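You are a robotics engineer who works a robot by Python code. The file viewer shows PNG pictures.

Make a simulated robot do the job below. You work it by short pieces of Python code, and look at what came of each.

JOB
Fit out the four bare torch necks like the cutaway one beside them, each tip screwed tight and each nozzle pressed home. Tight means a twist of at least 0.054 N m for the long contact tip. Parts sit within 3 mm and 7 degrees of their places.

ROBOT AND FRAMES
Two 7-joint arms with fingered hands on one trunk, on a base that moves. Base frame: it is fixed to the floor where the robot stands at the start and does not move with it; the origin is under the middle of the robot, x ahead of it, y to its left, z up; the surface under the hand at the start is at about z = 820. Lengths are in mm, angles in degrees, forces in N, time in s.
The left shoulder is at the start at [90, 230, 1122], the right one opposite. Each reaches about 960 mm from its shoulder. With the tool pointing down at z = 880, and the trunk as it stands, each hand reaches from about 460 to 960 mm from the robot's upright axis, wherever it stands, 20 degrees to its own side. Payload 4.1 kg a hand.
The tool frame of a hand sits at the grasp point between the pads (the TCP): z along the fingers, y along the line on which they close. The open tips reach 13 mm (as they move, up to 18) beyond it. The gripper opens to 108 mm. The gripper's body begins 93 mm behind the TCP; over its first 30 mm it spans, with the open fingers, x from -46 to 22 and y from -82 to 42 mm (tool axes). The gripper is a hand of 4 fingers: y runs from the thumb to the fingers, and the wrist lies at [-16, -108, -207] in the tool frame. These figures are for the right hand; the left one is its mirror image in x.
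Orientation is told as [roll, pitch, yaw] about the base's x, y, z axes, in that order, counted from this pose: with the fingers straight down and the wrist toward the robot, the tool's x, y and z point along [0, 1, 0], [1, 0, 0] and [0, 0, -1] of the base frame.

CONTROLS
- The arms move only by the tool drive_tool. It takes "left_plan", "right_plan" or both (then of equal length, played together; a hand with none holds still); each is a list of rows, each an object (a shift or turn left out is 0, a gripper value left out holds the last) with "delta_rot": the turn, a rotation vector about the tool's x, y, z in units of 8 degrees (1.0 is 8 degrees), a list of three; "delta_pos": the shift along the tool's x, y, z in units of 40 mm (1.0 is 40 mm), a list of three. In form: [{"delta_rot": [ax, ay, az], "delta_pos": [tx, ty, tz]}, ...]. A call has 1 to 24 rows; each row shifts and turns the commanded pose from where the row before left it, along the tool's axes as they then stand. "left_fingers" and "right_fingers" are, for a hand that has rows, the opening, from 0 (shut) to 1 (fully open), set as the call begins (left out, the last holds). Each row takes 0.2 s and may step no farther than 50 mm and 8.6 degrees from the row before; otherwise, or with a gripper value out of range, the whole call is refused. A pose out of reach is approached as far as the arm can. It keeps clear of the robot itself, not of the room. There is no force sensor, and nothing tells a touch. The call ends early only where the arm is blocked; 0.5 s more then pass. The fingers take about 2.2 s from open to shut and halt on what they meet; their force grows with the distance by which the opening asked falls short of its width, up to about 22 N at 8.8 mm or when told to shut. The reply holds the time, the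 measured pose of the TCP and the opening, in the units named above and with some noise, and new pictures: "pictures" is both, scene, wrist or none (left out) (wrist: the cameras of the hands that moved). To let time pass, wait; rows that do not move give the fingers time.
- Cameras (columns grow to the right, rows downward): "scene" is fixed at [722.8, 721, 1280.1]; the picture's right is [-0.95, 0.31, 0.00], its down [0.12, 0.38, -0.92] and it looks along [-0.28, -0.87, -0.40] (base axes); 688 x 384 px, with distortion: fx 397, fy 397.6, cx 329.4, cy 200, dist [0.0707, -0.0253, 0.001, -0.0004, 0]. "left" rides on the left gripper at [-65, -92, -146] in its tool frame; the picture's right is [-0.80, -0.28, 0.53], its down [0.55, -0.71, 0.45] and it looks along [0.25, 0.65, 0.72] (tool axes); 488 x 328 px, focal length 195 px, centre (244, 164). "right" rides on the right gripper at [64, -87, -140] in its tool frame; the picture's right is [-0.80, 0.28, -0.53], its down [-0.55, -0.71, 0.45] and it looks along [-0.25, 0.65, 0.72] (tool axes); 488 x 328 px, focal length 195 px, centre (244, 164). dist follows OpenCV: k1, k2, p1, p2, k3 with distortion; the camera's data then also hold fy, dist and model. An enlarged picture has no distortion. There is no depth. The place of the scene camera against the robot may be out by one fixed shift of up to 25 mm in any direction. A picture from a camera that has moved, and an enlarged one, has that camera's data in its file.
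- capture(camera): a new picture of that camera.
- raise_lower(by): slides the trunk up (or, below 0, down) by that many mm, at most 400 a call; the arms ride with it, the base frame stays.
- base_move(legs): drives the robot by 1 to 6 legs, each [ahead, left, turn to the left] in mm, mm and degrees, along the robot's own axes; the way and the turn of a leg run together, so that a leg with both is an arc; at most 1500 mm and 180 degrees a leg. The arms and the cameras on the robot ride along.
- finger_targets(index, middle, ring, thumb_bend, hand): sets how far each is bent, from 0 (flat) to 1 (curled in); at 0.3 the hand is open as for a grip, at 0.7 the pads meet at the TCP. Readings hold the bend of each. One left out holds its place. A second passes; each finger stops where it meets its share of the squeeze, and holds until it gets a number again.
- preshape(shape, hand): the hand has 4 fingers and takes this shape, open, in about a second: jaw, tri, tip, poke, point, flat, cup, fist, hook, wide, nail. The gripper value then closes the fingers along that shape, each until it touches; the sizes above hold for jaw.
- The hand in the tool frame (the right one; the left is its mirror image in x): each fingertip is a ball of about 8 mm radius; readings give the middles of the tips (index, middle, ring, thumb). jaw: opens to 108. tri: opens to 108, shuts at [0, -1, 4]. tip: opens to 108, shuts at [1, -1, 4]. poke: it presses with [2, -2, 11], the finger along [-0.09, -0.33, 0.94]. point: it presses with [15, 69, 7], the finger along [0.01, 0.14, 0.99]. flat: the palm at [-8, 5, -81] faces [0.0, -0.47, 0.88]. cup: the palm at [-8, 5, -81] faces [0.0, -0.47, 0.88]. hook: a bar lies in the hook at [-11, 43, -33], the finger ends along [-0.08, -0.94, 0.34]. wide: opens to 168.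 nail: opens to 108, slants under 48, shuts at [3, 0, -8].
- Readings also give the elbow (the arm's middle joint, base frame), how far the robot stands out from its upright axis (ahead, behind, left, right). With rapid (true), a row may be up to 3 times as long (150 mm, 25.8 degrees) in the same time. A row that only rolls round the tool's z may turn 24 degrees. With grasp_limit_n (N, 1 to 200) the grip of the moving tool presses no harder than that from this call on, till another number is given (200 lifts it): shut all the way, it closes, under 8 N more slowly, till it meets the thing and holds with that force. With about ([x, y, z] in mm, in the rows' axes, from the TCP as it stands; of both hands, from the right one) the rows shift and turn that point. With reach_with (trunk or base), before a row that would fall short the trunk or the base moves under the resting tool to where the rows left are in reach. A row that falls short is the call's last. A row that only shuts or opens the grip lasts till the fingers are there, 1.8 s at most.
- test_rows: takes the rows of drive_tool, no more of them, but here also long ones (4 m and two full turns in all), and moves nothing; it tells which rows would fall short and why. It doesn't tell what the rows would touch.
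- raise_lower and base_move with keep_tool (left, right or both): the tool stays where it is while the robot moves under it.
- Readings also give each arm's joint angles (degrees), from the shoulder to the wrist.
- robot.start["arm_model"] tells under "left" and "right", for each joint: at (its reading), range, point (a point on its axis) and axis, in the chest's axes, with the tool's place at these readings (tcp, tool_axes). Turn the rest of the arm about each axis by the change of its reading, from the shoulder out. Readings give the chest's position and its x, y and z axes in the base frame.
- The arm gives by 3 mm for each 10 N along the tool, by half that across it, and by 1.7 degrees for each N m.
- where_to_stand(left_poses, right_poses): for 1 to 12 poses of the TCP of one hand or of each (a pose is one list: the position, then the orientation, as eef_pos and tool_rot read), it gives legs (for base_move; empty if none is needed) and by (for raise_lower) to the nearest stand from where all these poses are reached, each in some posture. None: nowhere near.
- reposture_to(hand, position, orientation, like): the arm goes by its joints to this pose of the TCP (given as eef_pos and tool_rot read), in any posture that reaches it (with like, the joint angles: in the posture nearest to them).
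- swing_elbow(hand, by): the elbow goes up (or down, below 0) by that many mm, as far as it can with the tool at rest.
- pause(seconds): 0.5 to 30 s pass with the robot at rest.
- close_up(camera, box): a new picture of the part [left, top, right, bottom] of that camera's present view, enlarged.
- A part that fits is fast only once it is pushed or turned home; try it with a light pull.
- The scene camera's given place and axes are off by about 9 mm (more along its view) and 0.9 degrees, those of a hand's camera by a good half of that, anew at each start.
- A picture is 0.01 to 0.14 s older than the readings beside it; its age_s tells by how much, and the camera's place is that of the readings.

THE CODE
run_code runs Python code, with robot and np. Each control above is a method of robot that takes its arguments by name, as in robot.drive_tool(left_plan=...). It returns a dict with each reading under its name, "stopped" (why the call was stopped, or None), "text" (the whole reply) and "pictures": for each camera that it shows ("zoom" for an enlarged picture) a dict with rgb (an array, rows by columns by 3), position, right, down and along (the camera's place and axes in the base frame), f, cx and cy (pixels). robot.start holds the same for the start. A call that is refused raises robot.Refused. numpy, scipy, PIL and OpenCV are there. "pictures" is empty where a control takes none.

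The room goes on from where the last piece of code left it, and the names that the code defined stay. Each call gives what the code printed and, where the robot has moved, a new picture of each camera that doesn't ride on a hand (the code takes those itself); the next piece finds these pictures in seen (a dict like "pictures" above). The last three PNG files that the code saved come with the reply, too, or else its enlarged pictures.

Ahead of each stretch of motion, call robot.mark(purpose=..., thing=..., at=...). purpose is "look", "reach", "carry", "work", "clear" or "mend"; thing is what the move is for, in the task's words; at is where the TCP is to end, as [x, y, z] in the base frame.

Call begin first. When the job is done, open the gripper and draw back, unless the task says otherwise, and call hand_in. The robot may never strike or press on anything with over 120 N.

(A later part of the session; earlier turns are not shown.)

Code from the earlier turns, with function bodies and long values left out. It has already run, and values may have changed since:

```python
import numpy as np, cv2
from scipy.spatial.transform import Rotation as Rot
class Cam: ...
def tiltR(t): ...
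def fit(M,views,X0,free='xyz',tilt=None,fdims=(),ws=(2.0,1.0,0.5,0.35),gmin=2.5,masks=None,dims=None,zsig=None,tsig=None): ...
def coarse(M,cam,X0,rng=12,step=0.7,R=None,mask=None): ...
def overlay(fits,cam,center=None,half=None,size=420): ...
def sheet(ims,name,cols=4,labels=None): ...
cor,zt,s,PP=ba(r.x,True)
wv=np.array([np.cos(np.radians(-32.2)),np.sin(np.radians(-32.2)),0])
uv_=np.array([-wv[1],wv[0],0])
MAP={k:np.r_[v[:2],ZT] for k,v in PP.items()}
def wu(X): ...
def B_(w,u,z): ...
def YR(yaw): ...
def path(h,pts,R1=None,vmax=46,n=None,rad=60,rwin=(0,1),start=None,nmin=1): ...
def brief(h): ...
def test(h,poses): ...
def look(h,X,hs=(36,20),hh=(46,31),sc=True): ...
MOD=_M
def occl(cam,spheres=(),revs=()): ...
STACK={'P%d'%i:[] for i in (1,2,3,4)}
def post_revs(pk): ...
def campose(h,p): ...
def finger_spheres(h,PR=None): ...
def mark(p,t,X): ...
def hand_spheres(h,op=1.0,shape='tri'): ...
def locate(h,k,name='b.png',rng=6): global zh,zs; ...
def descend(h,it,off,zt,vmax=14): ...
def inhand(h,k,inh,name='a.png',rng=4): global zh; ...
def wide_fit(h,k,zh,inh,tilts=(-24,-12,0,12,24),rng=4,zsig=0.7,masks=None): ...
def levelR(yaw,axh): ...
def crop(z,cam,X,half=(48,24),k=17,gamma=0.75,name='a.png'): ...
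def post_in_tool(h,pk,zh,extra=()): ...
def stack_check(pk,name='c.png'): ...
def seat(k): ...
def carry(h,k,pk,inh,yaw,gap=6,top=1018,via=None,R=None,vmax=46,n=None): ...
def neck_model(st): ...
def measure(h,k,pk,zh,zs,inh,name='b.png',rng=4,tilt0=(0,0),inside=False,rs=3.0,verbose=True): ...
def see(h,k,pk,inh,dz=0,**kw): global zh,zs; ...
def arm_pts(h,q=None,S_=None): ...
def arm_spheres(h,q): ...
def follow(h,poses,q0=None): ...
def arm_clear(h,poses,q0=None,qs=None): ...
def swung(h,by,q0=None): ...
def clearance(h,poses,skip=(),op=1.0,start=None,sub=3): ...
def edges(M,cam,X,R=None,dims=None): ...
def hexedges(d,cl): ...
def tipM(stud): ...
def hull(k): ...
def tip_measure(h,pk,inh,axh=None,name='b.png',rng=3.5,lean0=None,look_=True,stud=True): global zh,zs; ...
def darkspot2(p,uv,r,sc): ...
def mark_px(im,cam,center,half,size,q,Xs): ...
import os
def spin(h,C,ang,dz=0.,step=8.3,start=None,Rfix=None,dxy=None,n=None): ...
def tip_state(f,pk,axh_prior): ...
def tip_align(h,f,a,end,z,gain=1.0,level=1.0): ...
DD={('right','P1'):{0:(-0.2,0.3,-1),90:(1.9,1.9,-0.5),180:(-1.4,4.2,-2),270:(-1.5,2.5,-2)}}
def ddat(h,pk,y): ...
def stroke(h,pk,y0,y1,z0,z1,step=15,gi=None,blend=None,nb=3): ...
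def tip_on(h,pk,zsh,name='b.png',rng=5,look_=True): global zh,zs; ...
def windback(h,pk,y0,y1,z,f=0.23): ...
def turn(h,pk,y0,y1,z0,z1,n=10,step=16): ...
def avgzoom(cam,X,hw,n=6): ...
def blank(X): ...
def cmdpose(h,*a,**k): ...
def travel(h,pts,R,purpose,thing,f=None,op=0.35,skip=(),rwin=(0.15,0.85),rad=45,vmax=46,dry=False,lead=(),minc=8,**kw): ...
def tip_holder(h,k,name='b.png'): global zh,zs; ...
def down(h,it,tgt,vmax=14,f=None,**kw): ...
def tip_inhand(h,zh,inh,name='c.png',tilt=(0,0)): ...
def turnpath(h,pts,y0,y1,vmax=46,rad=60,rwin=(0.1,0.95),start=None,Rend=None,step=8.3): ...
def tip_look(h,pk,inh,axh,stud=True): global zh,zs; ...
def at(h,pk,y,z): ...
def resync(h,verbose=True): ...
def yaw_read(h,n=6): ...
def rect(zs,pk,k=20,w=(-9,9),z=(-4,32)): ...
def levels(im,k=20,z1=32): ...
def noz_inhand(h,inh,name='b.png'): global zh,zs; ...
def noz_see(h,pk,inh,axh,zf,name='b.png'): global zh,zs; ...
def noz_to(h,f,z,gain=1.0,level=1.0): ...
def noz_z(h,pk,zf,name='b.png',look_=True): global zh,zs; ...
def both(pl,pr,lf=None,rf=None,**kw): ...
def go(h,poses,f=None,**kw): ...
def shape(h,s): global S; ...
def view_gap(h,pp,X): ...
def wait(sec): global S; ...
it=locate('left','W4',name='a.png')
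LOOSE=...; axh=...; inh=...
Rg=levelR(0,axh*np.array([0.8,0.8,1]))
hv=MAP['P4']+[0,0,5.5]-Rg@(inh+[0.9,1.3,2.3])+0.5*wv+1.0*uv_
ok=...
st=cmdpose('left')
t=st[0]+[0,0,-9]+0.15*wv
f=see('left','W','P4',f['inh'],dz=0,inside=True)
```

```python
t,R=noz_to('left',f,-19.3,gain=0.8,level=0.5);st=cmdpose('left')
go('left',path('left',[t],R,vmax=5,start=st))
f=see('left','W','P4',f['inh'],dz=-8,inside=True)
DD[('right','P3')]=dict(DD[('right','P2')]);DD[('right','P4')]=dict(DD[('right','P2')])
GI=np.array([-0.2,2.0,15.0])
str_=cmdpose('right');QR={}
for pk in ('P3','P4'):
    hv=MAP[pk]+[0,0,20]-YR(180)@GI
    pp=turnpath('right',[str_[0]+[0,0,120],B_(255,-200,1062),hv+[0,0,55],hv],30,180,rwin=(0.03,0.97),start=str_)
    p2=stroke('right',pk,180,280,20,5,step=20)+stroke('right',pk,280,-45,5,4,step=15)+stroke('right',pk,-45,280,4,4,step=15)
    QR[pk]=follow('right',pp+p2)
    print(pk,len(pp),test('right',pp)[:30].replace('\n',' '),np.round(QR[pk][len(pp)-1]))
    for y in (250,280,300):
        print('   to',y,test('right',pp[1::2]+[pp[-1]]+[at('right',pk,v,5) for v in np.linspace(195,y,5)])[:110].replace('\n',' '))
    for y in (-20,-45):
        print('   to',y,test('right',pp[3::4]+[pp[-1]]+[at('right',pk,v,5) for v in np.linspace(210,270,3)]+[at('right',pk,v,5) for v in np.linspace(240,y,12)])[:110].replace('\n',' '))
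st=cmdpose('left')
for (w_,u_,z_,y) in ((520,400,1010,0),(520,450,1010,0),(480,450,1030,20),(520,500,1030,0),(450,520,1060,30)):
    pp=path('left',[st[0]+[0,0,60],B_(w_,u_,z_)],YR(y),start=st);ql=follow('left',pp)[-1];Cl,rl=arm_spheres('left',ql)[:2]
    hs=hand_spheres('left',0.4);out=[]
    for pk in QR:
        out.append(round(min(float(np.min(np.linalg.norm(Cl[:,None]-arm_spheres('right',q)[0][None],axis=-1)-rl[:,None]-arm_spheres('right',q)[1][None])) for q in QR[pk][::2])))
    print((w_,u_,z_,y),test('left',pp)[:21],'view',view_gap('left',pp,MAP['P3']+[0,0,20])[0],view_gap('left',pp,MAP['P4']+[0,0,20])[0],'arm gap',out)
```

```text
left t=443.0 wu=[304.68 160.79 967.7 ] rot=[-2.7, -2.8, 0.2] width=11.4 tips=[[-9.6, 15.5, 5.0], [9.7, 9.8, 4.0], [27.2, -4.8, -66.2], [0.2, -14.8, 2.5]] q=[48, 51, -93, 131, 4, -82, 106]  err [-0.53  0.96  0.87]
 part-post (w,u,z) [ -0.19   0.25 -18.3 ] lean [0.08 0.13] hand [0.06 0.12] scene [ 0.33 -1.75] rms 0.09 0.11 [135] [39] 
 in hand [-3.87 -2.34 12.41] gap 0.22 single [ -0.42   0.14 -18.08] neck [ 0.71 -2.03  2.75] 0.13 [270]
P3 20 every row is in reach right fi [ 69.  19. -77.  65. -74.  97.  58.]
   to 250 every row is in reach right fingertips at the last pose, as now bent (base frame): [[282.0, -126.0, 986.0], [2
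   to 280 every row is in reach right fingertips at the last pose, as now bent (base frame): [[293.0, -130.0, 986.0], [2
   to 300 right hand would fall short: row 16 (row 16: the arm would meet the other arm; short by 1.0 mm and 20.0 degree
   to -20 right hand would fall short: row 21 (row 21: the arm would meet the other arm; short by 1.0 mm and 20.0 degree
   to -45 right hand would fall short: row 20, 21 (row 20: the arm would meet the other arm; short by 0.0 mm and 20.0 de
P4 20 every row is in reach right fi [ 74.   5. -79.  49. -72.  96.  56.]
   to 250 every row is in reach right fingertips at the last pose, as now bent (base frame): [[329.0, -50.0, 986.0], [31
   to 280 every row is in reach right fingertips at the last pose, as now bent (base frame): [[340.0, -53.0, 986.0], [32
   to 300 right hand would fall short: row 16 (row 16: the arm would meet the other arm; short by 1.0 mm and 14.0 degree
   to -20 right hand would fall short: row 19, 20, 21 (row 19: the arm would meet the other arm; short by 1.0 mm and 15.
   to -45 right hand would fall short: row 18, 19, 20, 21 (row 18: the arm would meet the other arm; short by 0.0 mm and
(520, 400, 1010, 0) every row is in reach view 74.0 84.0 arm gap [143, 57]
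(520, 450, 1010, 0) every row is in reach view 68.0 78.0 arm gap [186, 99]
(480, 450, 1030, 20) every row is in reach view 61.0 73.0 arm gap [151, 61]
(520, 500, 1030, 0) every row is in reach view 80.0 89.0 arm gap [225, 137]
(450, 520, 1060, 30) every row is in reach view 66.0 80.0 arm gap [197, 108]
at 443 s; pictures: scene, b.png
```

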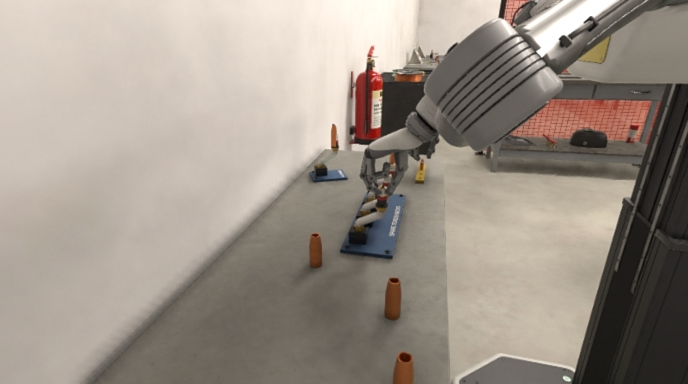

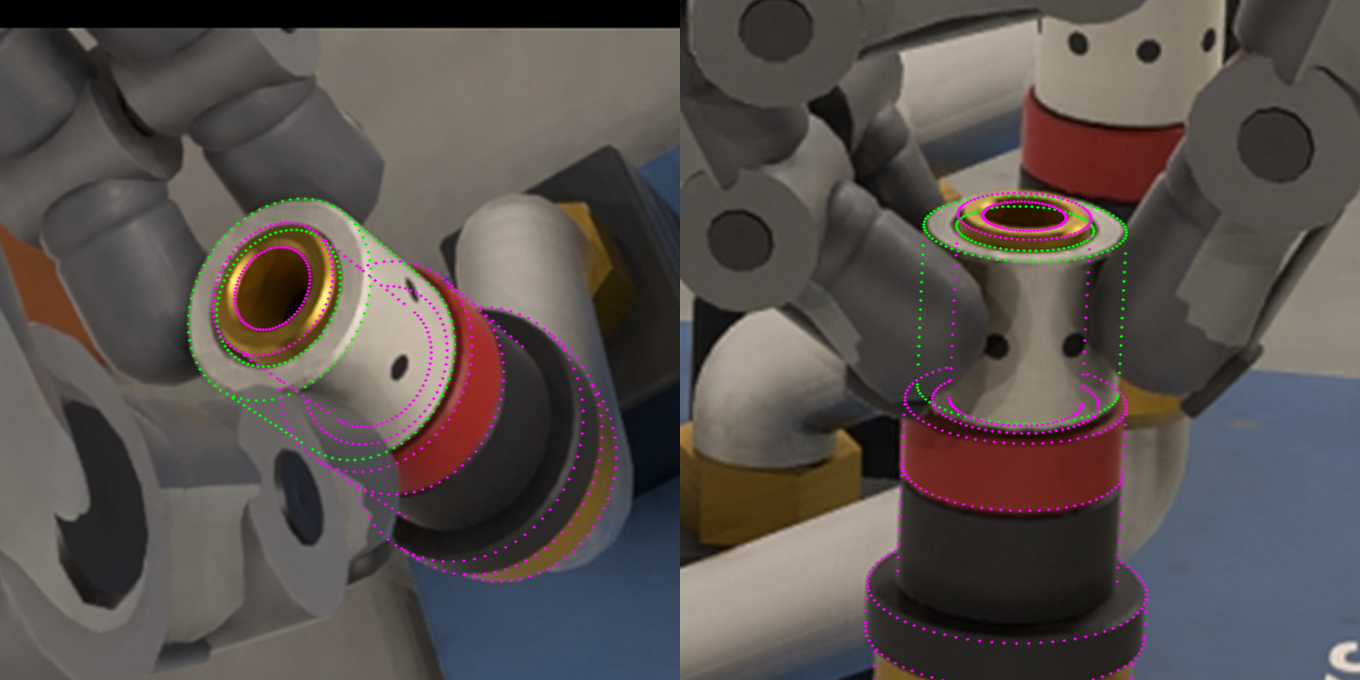

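```python
STACK['P4'].append('W') if 'W' not in STACK['P4'] else None
print(brief('right'));resync('right')
it=tip_holder('right','T3')
```

```text
right t=443.0 wu=[ 236.94 -416.03  881.5 ] rot=[0.1, 0.2, 30.2] width=27.5 tips=[[8.8, 23.0, 4.3], [-9.8, 23.2, 3.5], [-26.8, -7.4, -59.8], [-0.8, -22.9, 3.3]] q=[7, 84, -62, 98, -42, 4, 107] 
 true command - mine [-0.25 -0.17  0.18] [ 0.04  0.02 -0.01]
 shoulder in tool [ 1.66  2.24 47.47] by model [ 1.83  2.1  47.47] [128] 0.13 vs map [-1.36  1.22  0.  ]
at 443 s; pictures: scene, b.png
```

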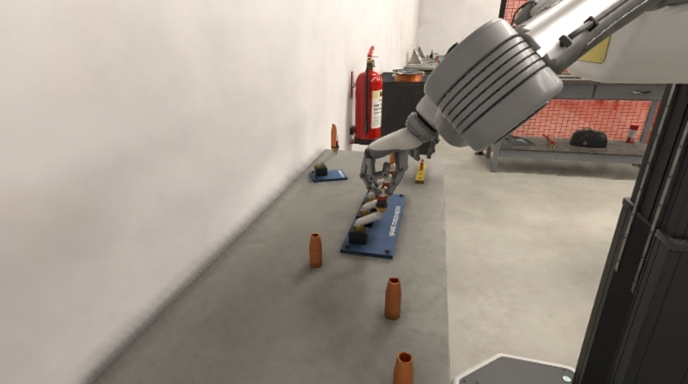

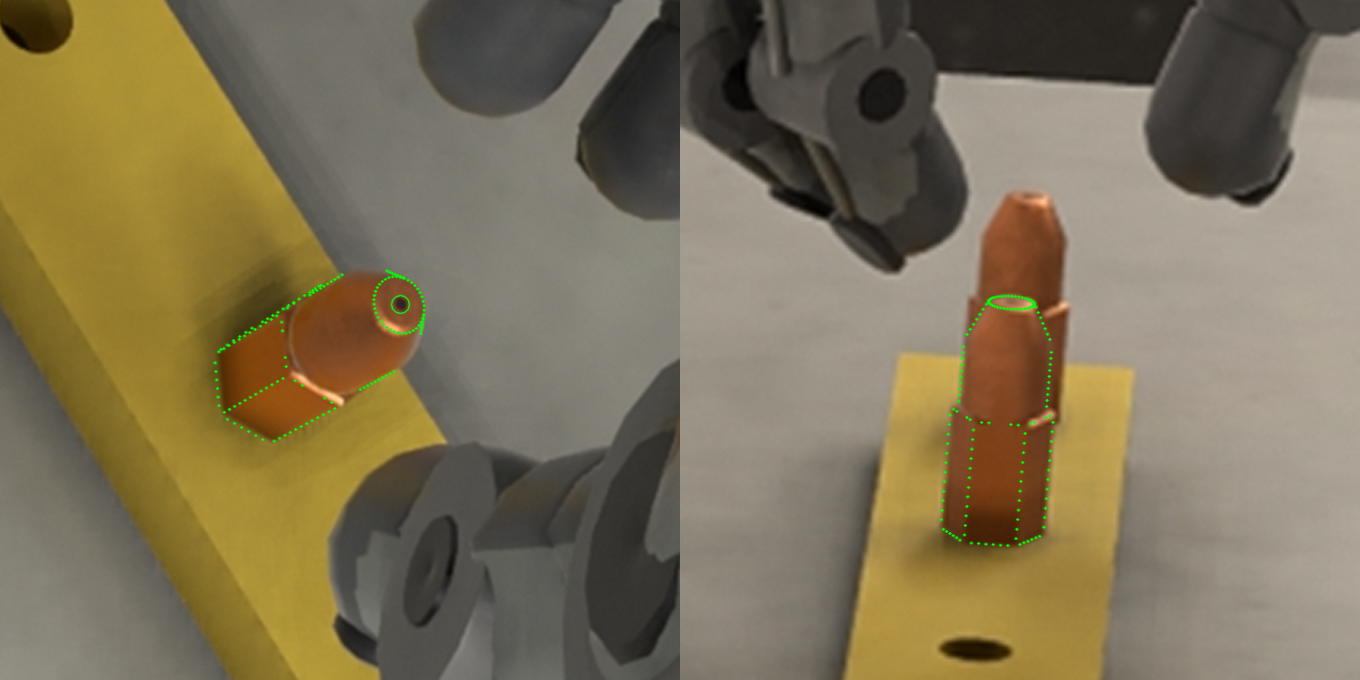

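```python
stl=cmdpose('left');Pc,Rc=cmdpose('right')
pl=[stl]+path('left',[stl[0]+[0,0,65],B_(520,480,1025)],YR(0),rad=35,start=stl)
d=Rc@(np.array([1.75,2.15,47.5])-np.array([0.2,3.0,15.0]))
pr=path('right',[Pc+np.r_[d[:2],d[2]*0.45],Pc+d],Rc,rad=8,start=(Pc,Rc),n=len(pl))
print(len(pl),clearance('left',pl,op=0.33,start=stl,skip=('P4',))[:3])
mark('reach','third contact tip (right hand), left hand draws back',pr[-1][0])
both(pl,pr,lf=0.42,rf=0.22)
it=tip_holder('right','T3');stack_check('P4')
```

```text
14 [('P4n', (35.2, 34)), ('P3', (68.2, 0)), ('wall', (74.5, 19))]
left t=448.2 wu=[ 519.41  482.25 1026.7 ] rot=[0.0, 0.1, -0.2] width=45.9 tips=[[-10.4, 30.0, 3.5], [9.1, 29.6, 4.7], [27.2, -6.7, -59.8], [3.2, -31.4, 3.0]] q=[62, 74, -92, 95, 47, -31, 65]  err [-0.59  2.25  1.7 ]
right t=448.2 wu=[ 234.56 -413.39  849.5 ] rot=[0.1, 0.2, 30.2] width=24.6 tips=[[8.9, 19.1, 4.1], [-10.3, 19.7, 4.0], [-26.8, -7.4, -59.8], [-1.4, -20.1, 3.2]] q=[5, 79, -60, 94, -43, 4, 104]  err [-0.11  0.09  0.35]
 shoulder in tool [-1.93  2.82 17.23] by model [-1.9   2.79 17.23] [130] 0.1 vs map [-0.72  0.39  0.  ]
P4 K z -45.23 rms 0.14 [111]
P4 R z -27.3 rms 0.14 [55]
P4 W z -18.74 rms 0.16 [81]
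at 448 s; pictures: scene, b.png, c.png
```

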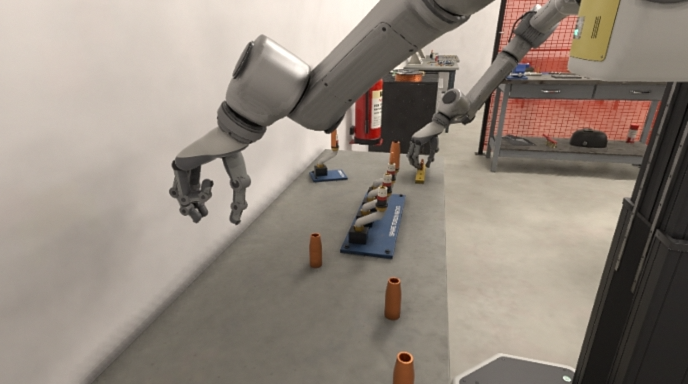

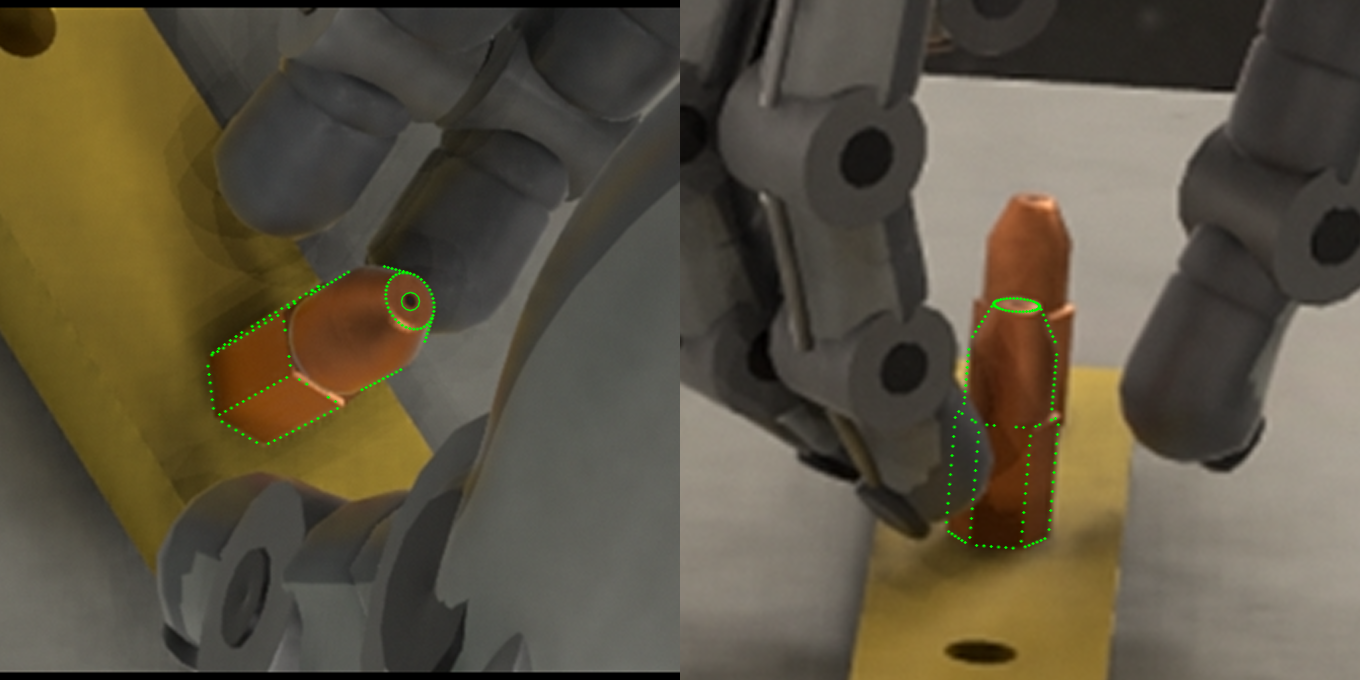

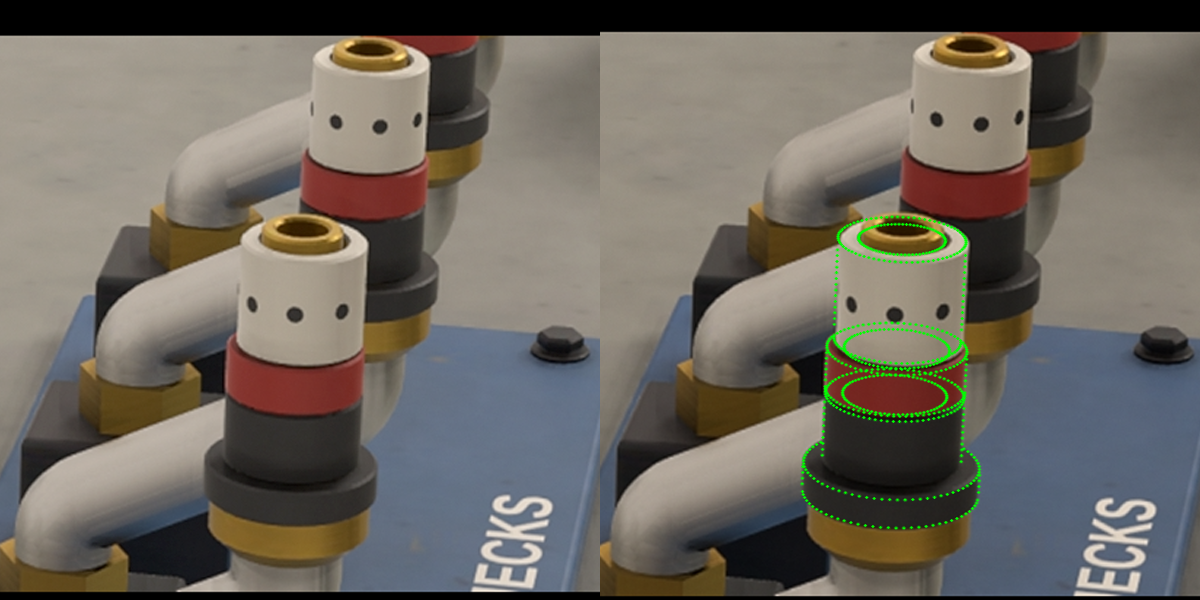

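```python
Pc,Rc=cmdpose('right');t=Pc+Rc@np.array([-1.0,0.0,2.3])
go('right',[(t,Rc)])
it=tip_holder('right','T3')
```

```text
right t=448.8 wu=[ 234.09 -413.57  848.9 ] rot=[0.1, 0.2, 30.2] width=24.6 tips=[[8.9, 19.1, 4.1], [-10.3, 19.7, 4.0], [-26.8, -7.4, -59.8], [-1.4, -20.1, 3.2]] q=[5, 78, -60, 94, -43, 4, 104]  err [-1.08  0.78  2.05]
 shoulder in tool [-1.52  3.11 15.03] by model [-1.51  3.07 15.03] [130] 0.1 vs map [0.52 1.76 0.  ]
at 449 s; pictures: scene, b.png
```

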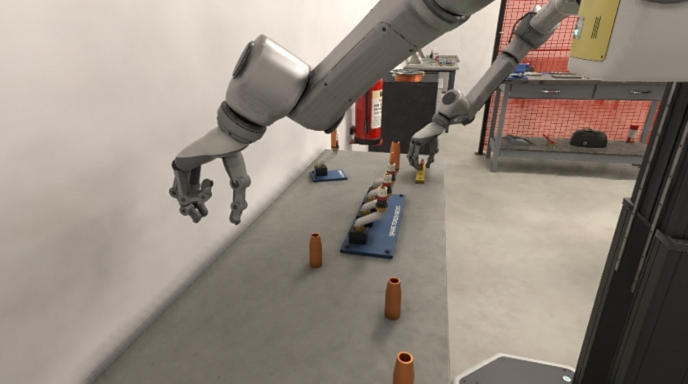

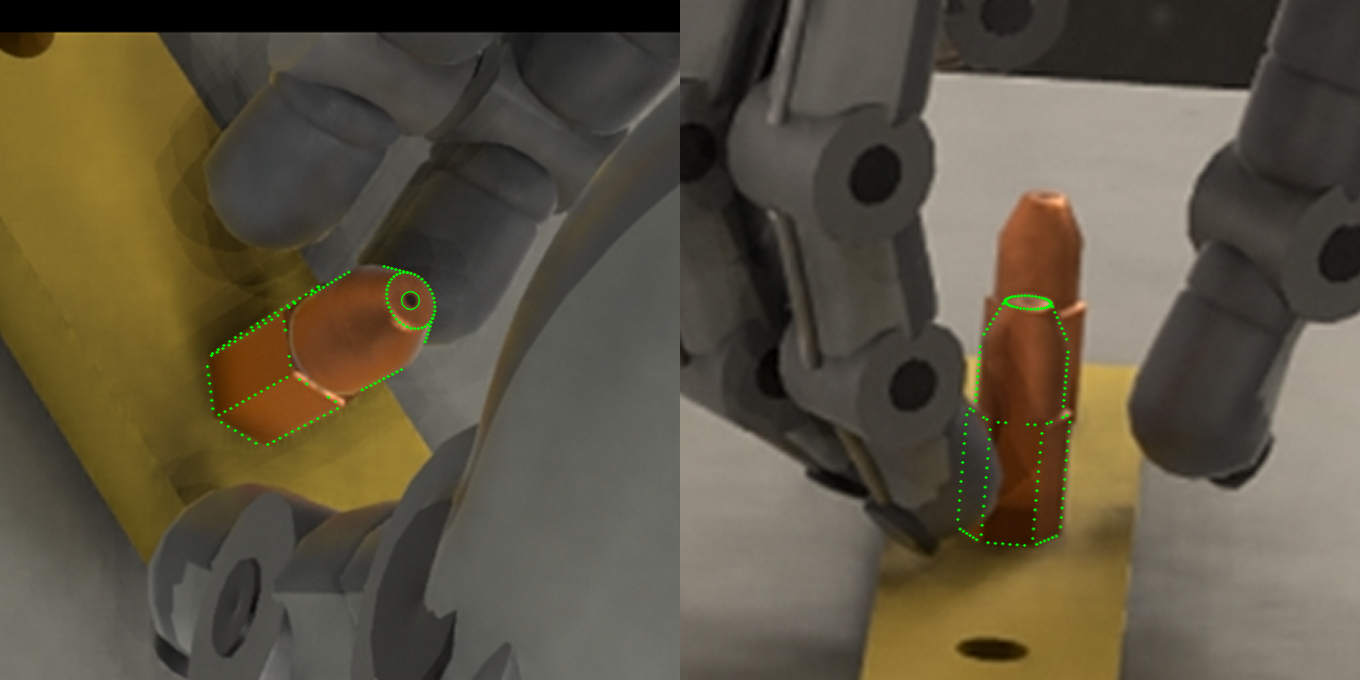

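```python
st=cmdpose('right')
mark('carry','third contact tip out of the holder',st[0]+[0,0,22])
go('right',[st],f=0,grasp_limit_n=7)
go('right',path('right',[st[0]+[0,0,22]],st[1],vmax=7,start=st))
zh,zs=look('right',MAP['T3']+[0,0,36],hh=(46,31),hs=(30,17))
inh,axh,im1=tip_inhand('right',zh,np.array([-1.5,3,14.8]))
sheet([im1,overlay([blank(MAP['T3'])],Cam(zs,cor['scene']),center=MAP['T3']+[0,0,34],half=34,size=600)],'b.png')
LOOSE-={'T3'}
```

```text
right t=450.5 wu=[ 234.42 -413.72  848.9 ] rot=[0.1, 0.2, 30.2] width=2.4 tips=[[8.2, 6.4, 4.2], [-8.9, 8.7, 3.3], [-26.7, -6.8, -64.7], [1.3, -10.2, 2.8]] q=[5, 78, -59, 94, -43, 4, 104]  err [-0.75  0.63  2.05]
right t=452.7 wu=[ 233.26 -414.33  868.6 ] rot=[0.1, 0.3, 30.2] width=3.0 tips=[[9.8, 7.1, 4.4], [-9.9, 9.4, 5.4], [-27.0, -5.2, -68.9], [1.1, -10.9, 3.1]] q=[6, 82, -61, 97, -42, 4, 105]  err [-1.91  0.02 -0.25]
 in hand [-4.54  2.42 14.8 ] lean (x,y) deg [ 1.28 -3.45] top [ -3.91   0.73 -13.14] [35] 0.08
at 453 s; pictures: scene, b.png
```

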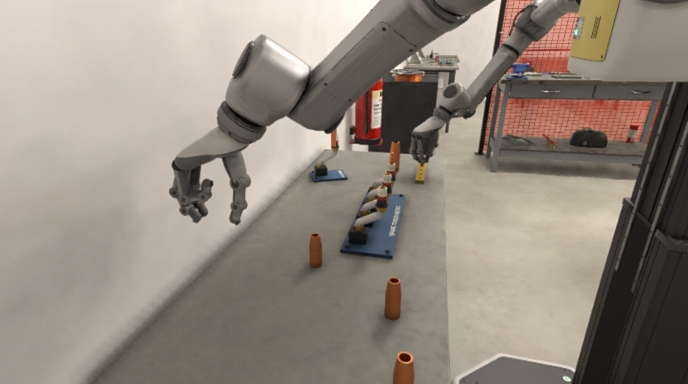

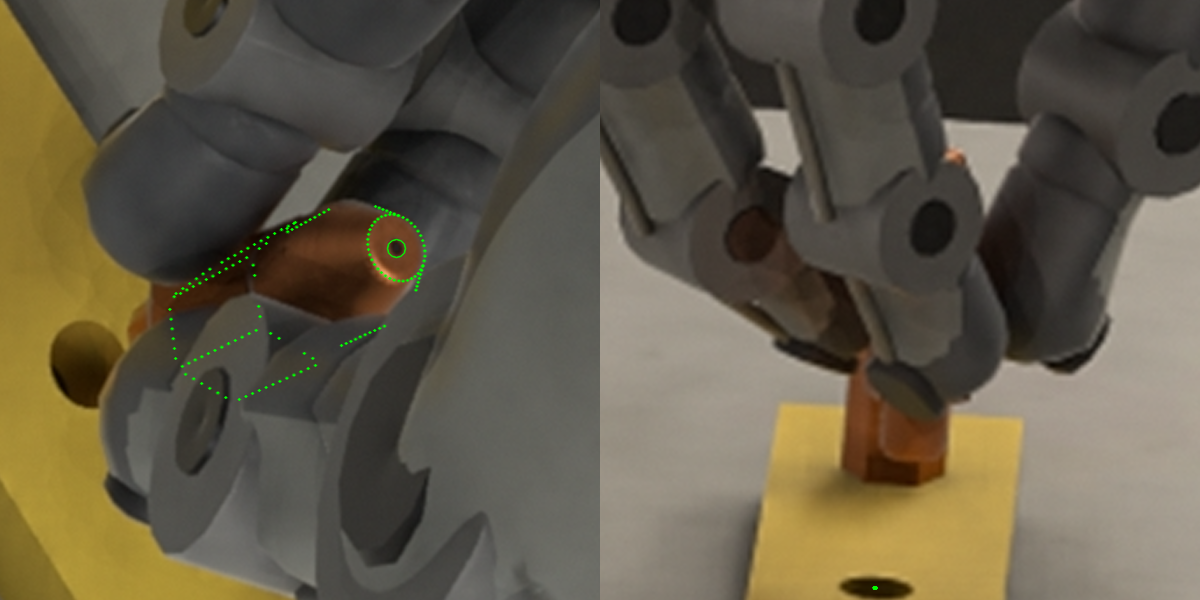

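```python
inh=np.array([-2.3,3.0,14.8]);toph=np.array([-3.9,0.73,-13.14]);axh=(toph-inh)/np.linalg.norm(toph-inh)
st=cmdpose('right');hv=MAP['P3']+ddat('right','P3',180)+[0,0,7+11]-YR(180)@inh
pp=turnpath('right',[st[0]+[0,0,130],B_(245,-150,1070),hv+[0,0,55],hv],30,180,rwin=(0.03,0.97),start=st)
cl=clearance('right',pp,op=0.12,start=st);tx=test('right',pp);print(len(pp),tx[:30],cl)
if tx.startswith('every') and cl[0][1][0]>10:
    mark('carry','third contact tip to the third neck',pp[-1][0])
    go('right',pp)
    fD=tip_measure('right','P3',inh,axh=axh);a,end,axh=tip_state(fD,'P3',axh)
```

```text
20 every row is in reach
right fi [('P3', (18.8, 0)), ('T4', (22.5, 34)), ('P2', (45.1, 34)), ('P1', (53.2, 34)), ('arm:wall', (147.9, 0))]
right t=458.0 wu=[ 307.05   67.14 1003.7 ] rot=[-0.1, -0.1, -179.8] width=3.0 tips=[[10.1, 4.6, 4.5], [-9.7, 8.2, 4.2], [-27.0, -5.2, -68.9], [1.1, -10.9, 3.1]] q=[69, 18, -77, 65, -74, 96, 58]  err [-1.05  0.87  0.69]
 top-post [-0.4   3.85 47.33] scene lean w 5.19 n [62] rms 0.13 gap 0.65 neck [-1.2   3.28 -2.12] [342] 0.16 top in hand [ -3.53   1.28 -12.87]
 axis lean (w,u) [5.2  3.34] stud end - post [-3.58  1.81 12.53]
at 458 s; pictures: scene, b.png
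```

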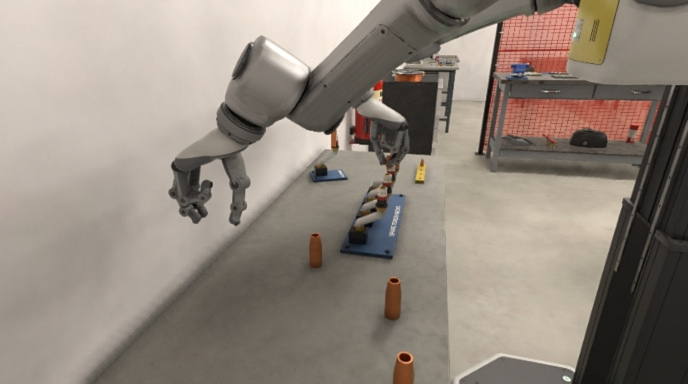

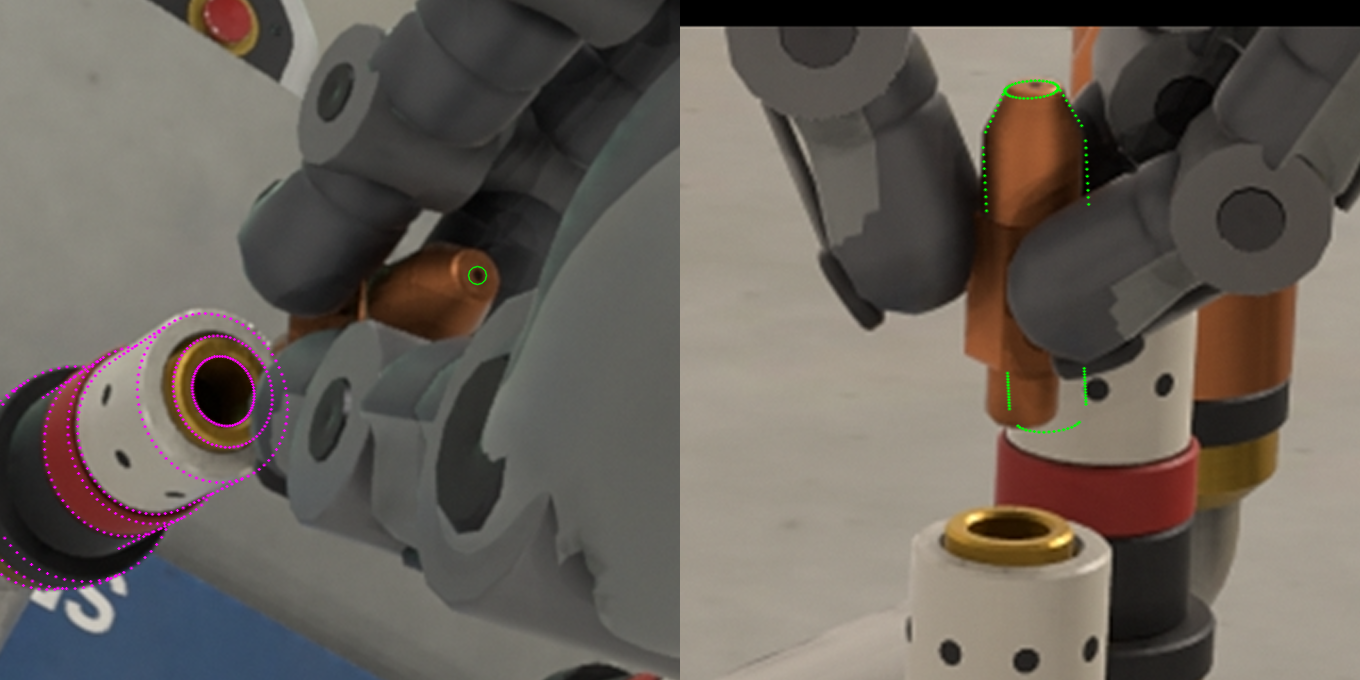

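```python
import io,contextlib
def tip_best(h,pk,inh,axh,stud=True,look_=True,dl=(-5,-2.5,0,2.5,5)):
    global zh,zs
    Pc,Rc=cmdpose(h)
    if look_: zh,zs=look(h,(Pc+Rc@inh+[0,0,10]+MAP[pk])/2+[0,0,-2],hh=(58,39),hs=(32,18))
    top=inh+axh*28;best=None
    for d in dl:
        a=Rc@axh+wv*np.radians(d);a=Rc.T@a/np.linalg.norm(a)
        with contextlib.redirect_stdout(io.StringIO()):
            try: f=tip_measure(h,pk,top-a*28,axh=a,look_=False,stud=stud,name='t.png')
            except Exception as e: continue
        sc=f['f2']['n'][0]*(1-min(f['f2']['rms'],0.5)) if f['f2']['n'][0] else 0
        if best is None or sc>best[0]: best=(sc,Rc.T@tiltR(f['f2']['tilt'])[:,2],a,f)
    a=best[2];n=best[3]['n'];aw=Rc@a;aw-=n*(aw@n);a=Rc.T@aw/np.linalg.norm(aw)
    f=tip_measure(h,pk,best[3]['toph']-a*28,axh=a,look_=False,stud=stud)
    aw,end,ax=tip_state(f,pk,a)
    os.remove('t.png') if os.path.exists('t.png') else None
    return f,aw,end,ax,f['toph']-ax*28
axh=np.array([-np.radians(3),0,-1]);axh/=np.linalg.norm(axh)
fD,a,end,axh,inh=tip_best('right','P3',fD['toph']-axh*28,axh,look_=False)
```

```text
top-post [-0.65  3.81 47.39] scene lean w 0.72 n [89] rms 0.12 gap 0.37 neck [-1.2   3.29 -2.12] [340] 0.16 top in hand [ -3.49   1.52 -12.93]
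 axis lean (w,u) [0.86 3.1 ] stud end - post [-1.17  1.92 12.44]
at 458 s; pictures: b.png
```

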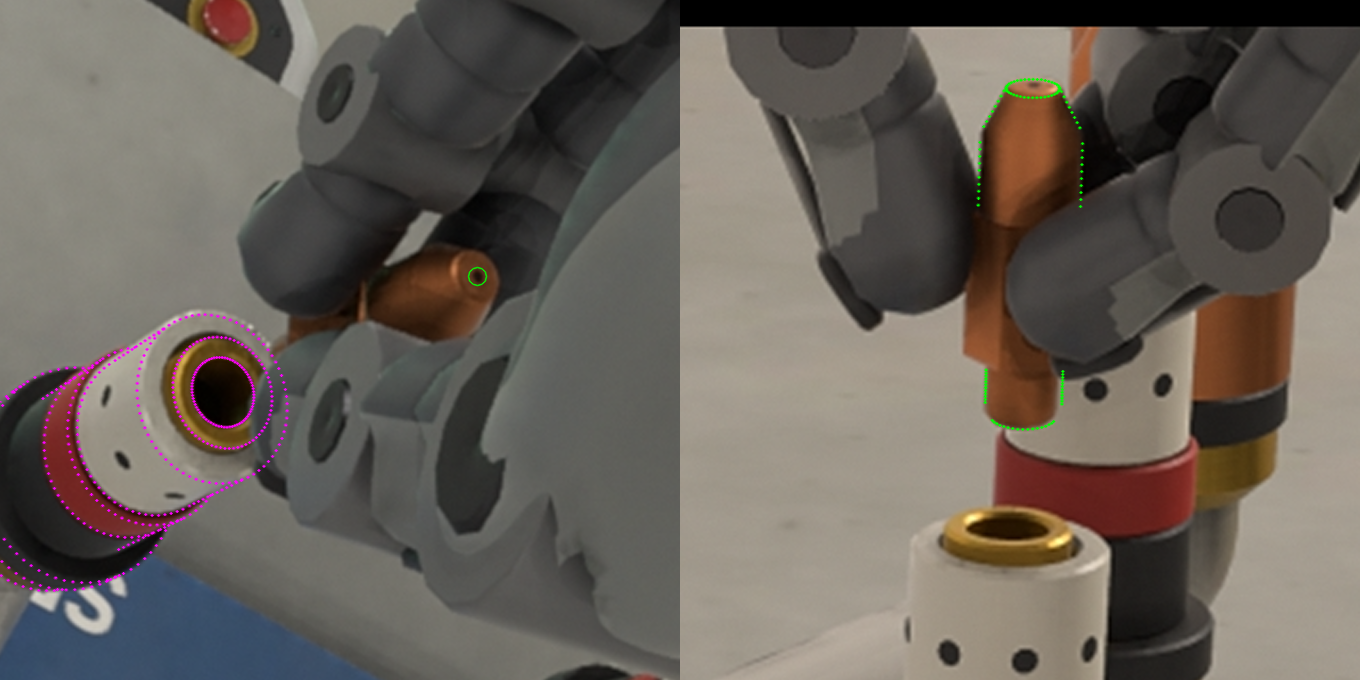

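```python
def tip_stud(h,pk,toph,axh,name='b.png',look_=True):
    """for views where the fingers hide the tip's top from the scene camera"""
    global zh,zs
    Pc,Rc=cmdpose(h);M=MOD['T'];H=28
    if look_: zh,zs=look(h,MAP[pk]+[0,0,12],hh=(58,39),hs=(26,15))
    P,R=campose(h,zh);ch=Cam(zh,cor[h]);cs=Cam(zs,cor['scene']);sp=finger_spheres(h,(P,R))
    a=R@axh;T0=P+R@toph;sc=ch.scale(T0);q=darkspot2(zh,ch.proj(T0),3.5*sc,sc)
    o,d=ch.ray(*q);T=o+d*((T0-o)@R[:,2])/(d@R[:,2]);toph=R.T@(T-P)
    NM=neck_model([k for k in STACK[pk] if k!='T']);mn=occl(ch,sp,[(hull('T'),T-a*H,np.eye(3))])
    uv,s=coarse(NM,ch,MAP[pk],rng=5,step=0.3,mask=mn);zn=MAP[pk][2]-1.5
    for itn in range(3):
        fn=fit(NM,[ch],ch.onz(*uv,zn),free='xy',ws=(1.0,0.6,0.4,0.3),masks=[mn],gmin=1.8);fn['col']=(255,0,255);dd=fn['X']-MAP[pk];uv=ch.proj(fn['X'])
        top=T-dd;X0=top-a*H;t0=np.degrees([-a[1],a[0]])
        oc=occl(cs,[],[r for qq in STACK if int(qq[1])>=int(pk[1]) for r in post_revs(qq)])
        ms=lambda uv_,W,ids: oc(uv_,W,ids)&(W[:,2]<-2.0)
        if itn==0:
            u2,s=coarse(M,cs,X0,rng=5,step=0.2,mask=ms,R=tiltR(t0))
        else: u2=cs.proj(f2['X'])
        o,d=cs.ray(*u2);f2=fit(M,[cs],o+d*((X0-o)@uv_)/(d@uv_),free='xz',masks=[ms],ws=(0.8,0.5,0.35),tilt=t0,gmin=1.8)
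        o,d=cs.ray(*cs.proj(f2['X']-a*5));E=o+d*((top-a*33-o)@uv_)/(d@uv_)-0.13*wv
        a=(top-E);a[2]=np.sqrt(33**2-a[0]**2-a[1]**2);a/=33
        zn+=(top[2]-(E+a*33)[2])
    end=E-a*2-MAP[pk]
    sheet([mark_px(overlay([fn],ch,center=(T+fn['X'])/2,half=40,size=680),ch,(T+fn['X'])/2,40,680,q,fn['X']),overlay([f2],cs,center=MAP[pk]+[0,0,8],half=22,size=680)],name)
    print(' top-post',wu(top-MAP[pk]),'lean (w,u)',np.degrees(wu(a)[:2]),'stud end',wu(end),'n',f2['n'],round(f2['rms'],2),'neck',wu(dd),fn['n'],round(fn['rms'],2),'top in hand',toph)
    return dict(toph=toph,top=top,dd=dd,Rc=Rc),a,end,Rc.T@a,toph-(Rc.T@a)*28
Pc,Rc=cmdpose('right');C=Pc+Rc@inh
Rfix=Rot.from_rotvec(np.cross(a,[0,0,1.])).as_matrix()
pp=spin('right',C,90,Rfix=Rfix,dz=-6,dxy=1.0*wv-1.9*uv_-2.5*uv_)
print(test('right',pp)[:22],clearance('right',pp,op=0.12,start=(Pc,Rc))[:3])
mark('carry','third contact tip to the third neck',pp[-1][0])
go('right',pp)
fD,a,end,axh,inh=tip_stud('right','P3',fD['toph'],axh)
```

```text
every row is in reach
 [('P3', (13.5, 12)), ('P2', (32.8, 17)), ('P4', (52.2, 37))]
right t=461.1 wu=[311.3   65.45 996.7 ] rot=[-3.2, 0.6, -90.2] width=2.8 tips=[[10.0, 4.5, 3.9], [-10.1, 8.2, 4.4], [-26.6, -5.2, -70.0], [0.5, -9.2, 2.8]] q=[88, 10, -100, 74, -90, 99, -10]  err [ 1.37 -0.12 -0.21]
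 top-post [ 3.72 -1.8  38.62] lean (w,u) [0.39 0.3 ] stud end [ 3.49 -1.99  3.62] n [0] nan neck [-1.77  1.91 -1.5 ] [239] 0.12 top in hand [ -2.86   2.02 -12.93]
at 461 s; pictures: scene, b.png
```

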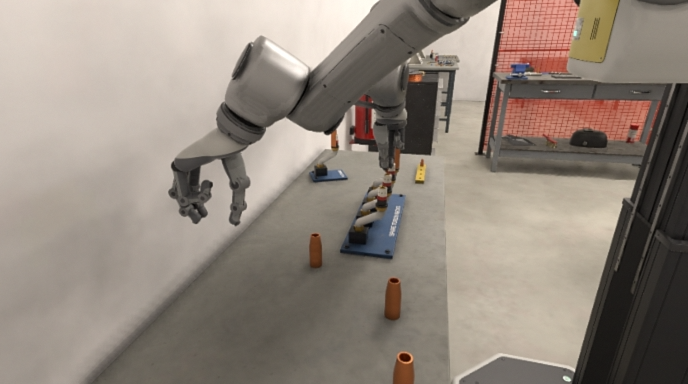

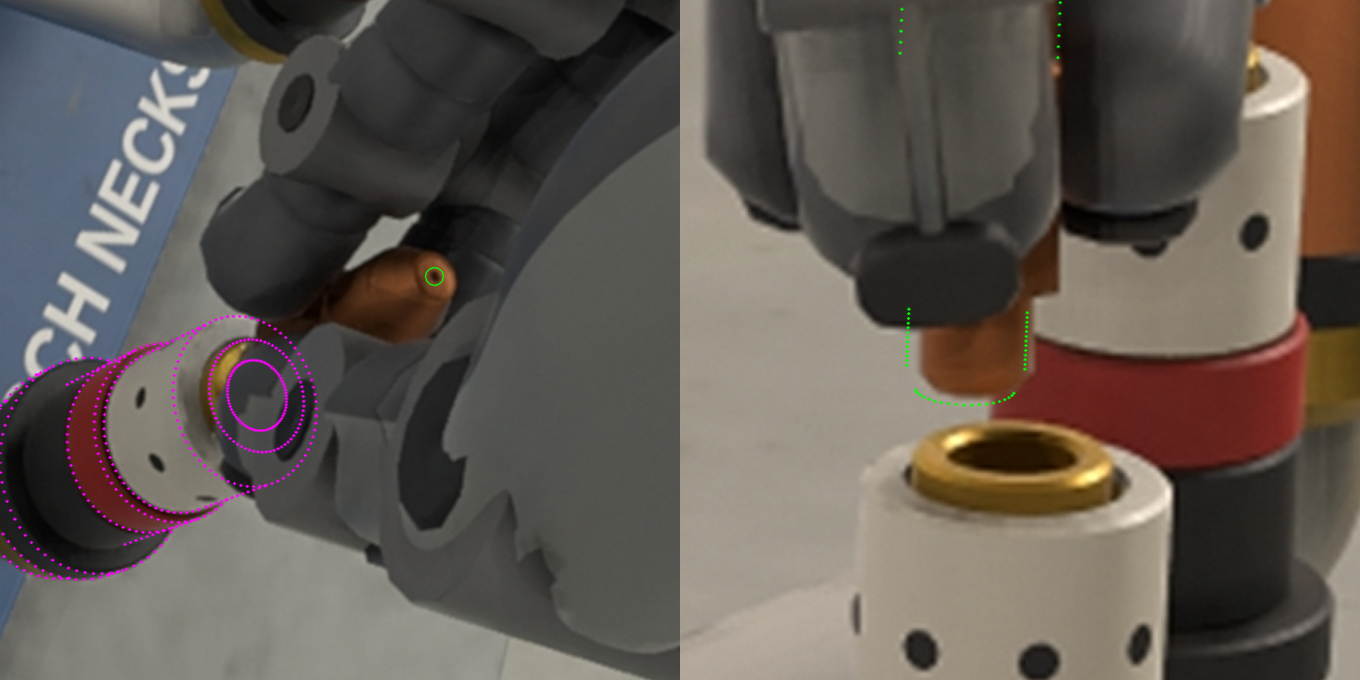

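```python
src='''
def tip_stud(h,pk,toph,axh,name='b.png',look_=True):
    global zh,zs
    Pc,Rc=cmdpose(h);M=MOD['T'];H=28
    if look_: zh,zs=look(h,MAP[pk]+[0,0,12],hh=(58,39),hs=(26,15))
    P,R=campose(h,zh);ch=Cam(zh,cor[h]);cs=Cam(zs,cor['scene']);sp=finger_spheres(h,(P,R))
    a=Rc@axh;T0=P+R@toph;sc=ch.scale(T0);q=darkspot2(zh,ch.proj(T0),3.5*sc,sc)
    o,d=ch.ray(*q);T=o+d*((T0-o)@R[:,2])/(d@R[:,2]);toph=R.T@(T-P)
    NM=neck_model([k for k in STACK[pk] if k!='T']);mn=occl(ch,sp,[(hull('T'),T-a*H,np.eye(3))])
    uv,s=coarse(NM,ch,MAP[pk],rng=5,step=0.3,mask=mn);zn=MAP[pk][2]-1.5
    for itn in range(3):
        fn=fit(NM,[ch],ch.onz(*uv,zn),free='xy',ws=(1.0,0.6,0.4,0.3),masks=[mn],gmin=1.8);fn['col']=(255,0,255);dd=fn['X']-MAP[pk];uv=ch.proj(fn['X'])
        top=T-dd;X0=top-a*H;t0=np.degrees([-a[1],a[0]])
        oc=occl(cs,[],[r for qq in STACK if int(qq[1])>=int(pk[1]) for r in post_revs(qq)])
        ms=lambda uv_,W,ids: oc(uv_,W,ids)&(W[:,2]<W[:,2].min()+5)
        if itn==0:
            u2,s=coarse(M,cs,X0,rng=3.5,step=0.2,mask=ms,R=tiltR(t0))
        else: u2=cs.proj(f2['X'])
        o,d=cs.ray(*u2);f2=fit(M,[cs],o+d*((X0-o)@uv_)/(d@uv_),free='xz',masks=[ms],ws=(0.8,0.5,0.35),tilt=t0,gmin=1.8)
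        o,d=cs.ray(*cs.proj(f2['X']-a*5));E=o+d*((top-a*33-o)@uv_)/(d@uv_)-0.13*wv
        a=(top-E);a[2]=np.sqrt(33**2-a[0]**2-a[1]**2);a/=33
        if itn<2: zn+=(top[2]-(E+a*33)[2])
    end=E-a*2-MAP[pk]
    sheet([mark_px(overlay([fn],ch,center=(T+fn['X'])/2,half=40,size=680),ch,(T+fn['X'])/2,40,680,q,fn['X']),overlay([f2],cs,center=MAP[pk]+[0,0,8],half=22,size=680)],name)
    print(' top-post',wu(top-MAP[pk]),'lean (w,u)',np.degrees(wu(a)[:2]),'stud end',wu(end),'n',f2['n'],round(f2['rms'],2),'neck',wu(dd),fn['n'],round(fn['rms'],2),'top in hand',toph)
    return dict(toph=toph,top=top,dd=dd,Rc=Rc),a,end,Rc.T@a,toph-(Rc.T@a)*28
'''
exec(src)
fD,a,end,axh,inh=tip_stud('right','P3',fD['toph'],axh,look_=False)
```

```text
top-post [ 3.94 -1.57 39.24] lean (w,u) [2.24 0.3 ] stud end [ 2.58 -1.75  4.27] n [34] 0.15 neck [-1.99  1.68 -2.12] [238] 0.12 top in hand [ -2.86   2.02 -12.93]
at 461 s; pictures: b.png
```

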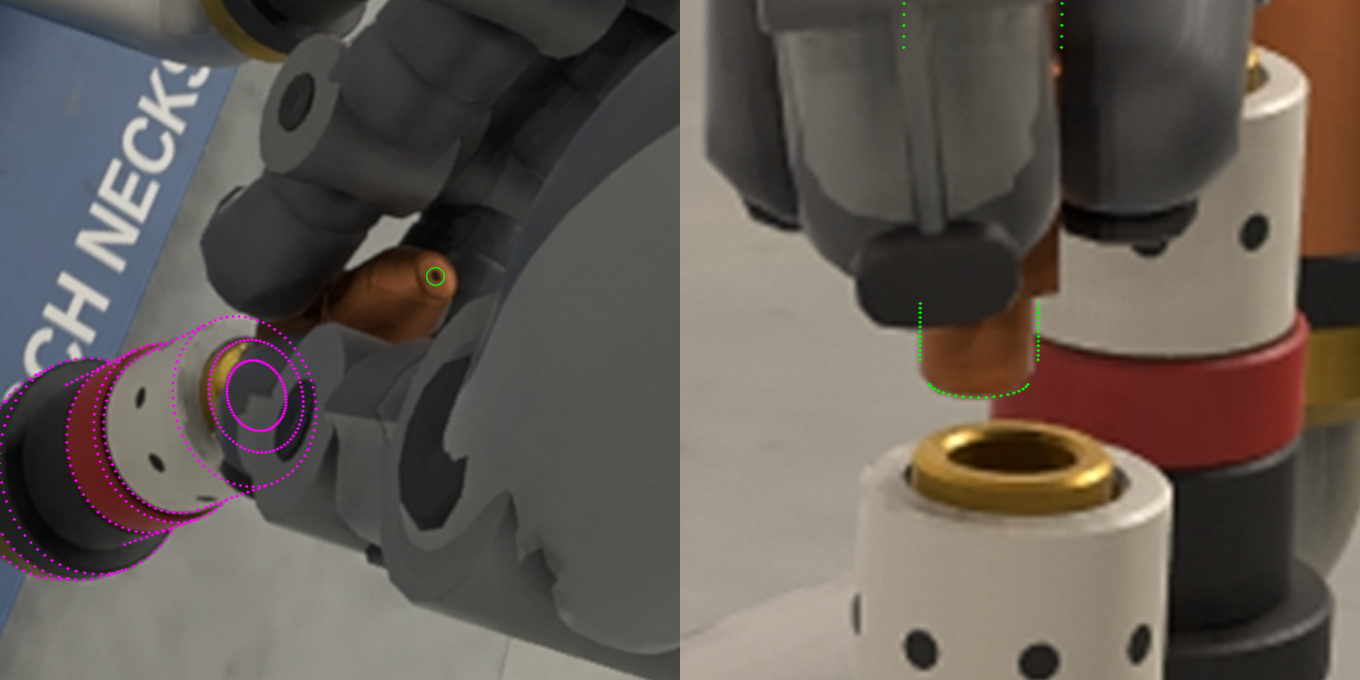

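```python
t,R=tip_align('right',fD,a,end,2.0,gain=0.8,level=0.9)
mark('carry','third contact tip into the third neck',t)
go('right',path('right',[t],R,vmax=3,start=cmdpose('right')))
fD,a,end,axh,inh=tip_stud('right','P3',fD['toph'],axh)
```

```text
right t=462.0 wu=[305.7   66.65 994.8 ] rot=[-1.2, 1.1, -89.9] width=2.8 tips=[[9.6, 5.3, 4.0], [-10.1, 8.2, 4.4], [-26.4, -4.3, -69.6], [0.5, -9.2, 2.8]] q=[88, 10, -100, 76, -91, 98, -7]  err [-1.4  -0.22  0.03]
<string>:21: RuntimeWarning: invalid value encountered in sqrt
Traceback (most recent call last):
  File "code228", line 4, in <module>
    fD,a,end,axh,inh=tip_stud('right','P3',fD['toph'],axh)
                     ~~~~~~~~^^^^^^^^^^^^^^^^^^^^^^^^^^^^^
ValueError: arange: cannot compute length
at 462 s; pictures: scene, 1265_zoom.png, 1266_zoom.png
```

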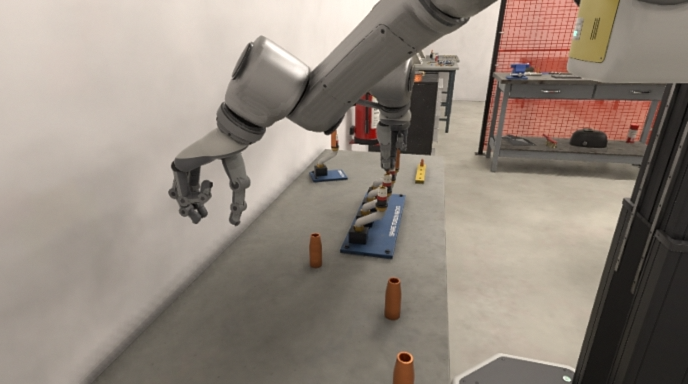

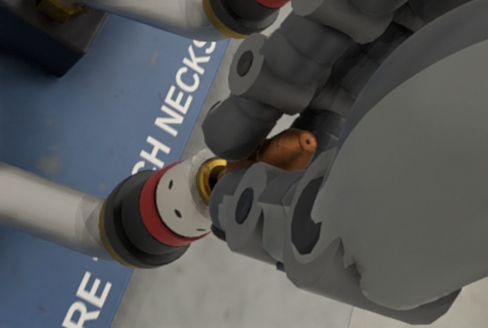

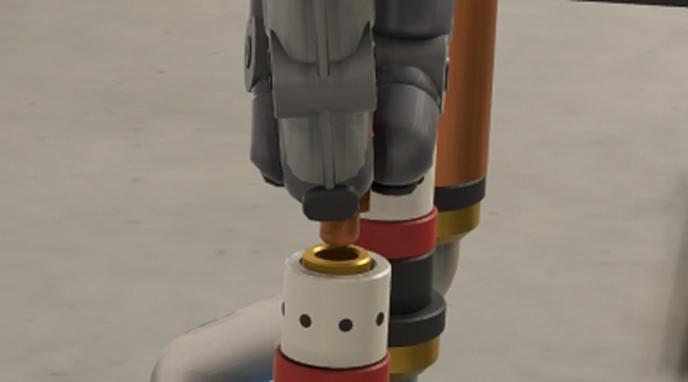

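```python
src=src.replace("int(qq[1])>=int(pk[1])","int(qq[1])>int(pk[1])").replace("u2,s=coarse(M,cs,X0,rng=3.5,step=0.2,mask=ms,R=tiltR(t0))","u2,s=coarse(M,cs,X0,rng=1.6,step=0.15,mask=ms,R=tiltR(t0))").replace("ws=(0.8,0.5,0.35),tilt=t0,gmin=1.8)","ws=(0.6,0.4,0.3),tilt=t0,gmin=1.8,zsig=0.5)")
exec(src)
fD,a,end,axh,inh=tip_stud('right','P3',fD['toph'],axh,look_=False)
```

```text
top-post [-1.   -0.9  36.92] lean (w,u) [-1.16  0.03] stud end [-0.28 -0.92  2.52] n [33] 0.1 neck [-2.3   0.79 -1.22] [260] 0.13 top in hand [ -2.96   2.06 -12.93]
at 462 s; pictures: b.png
```

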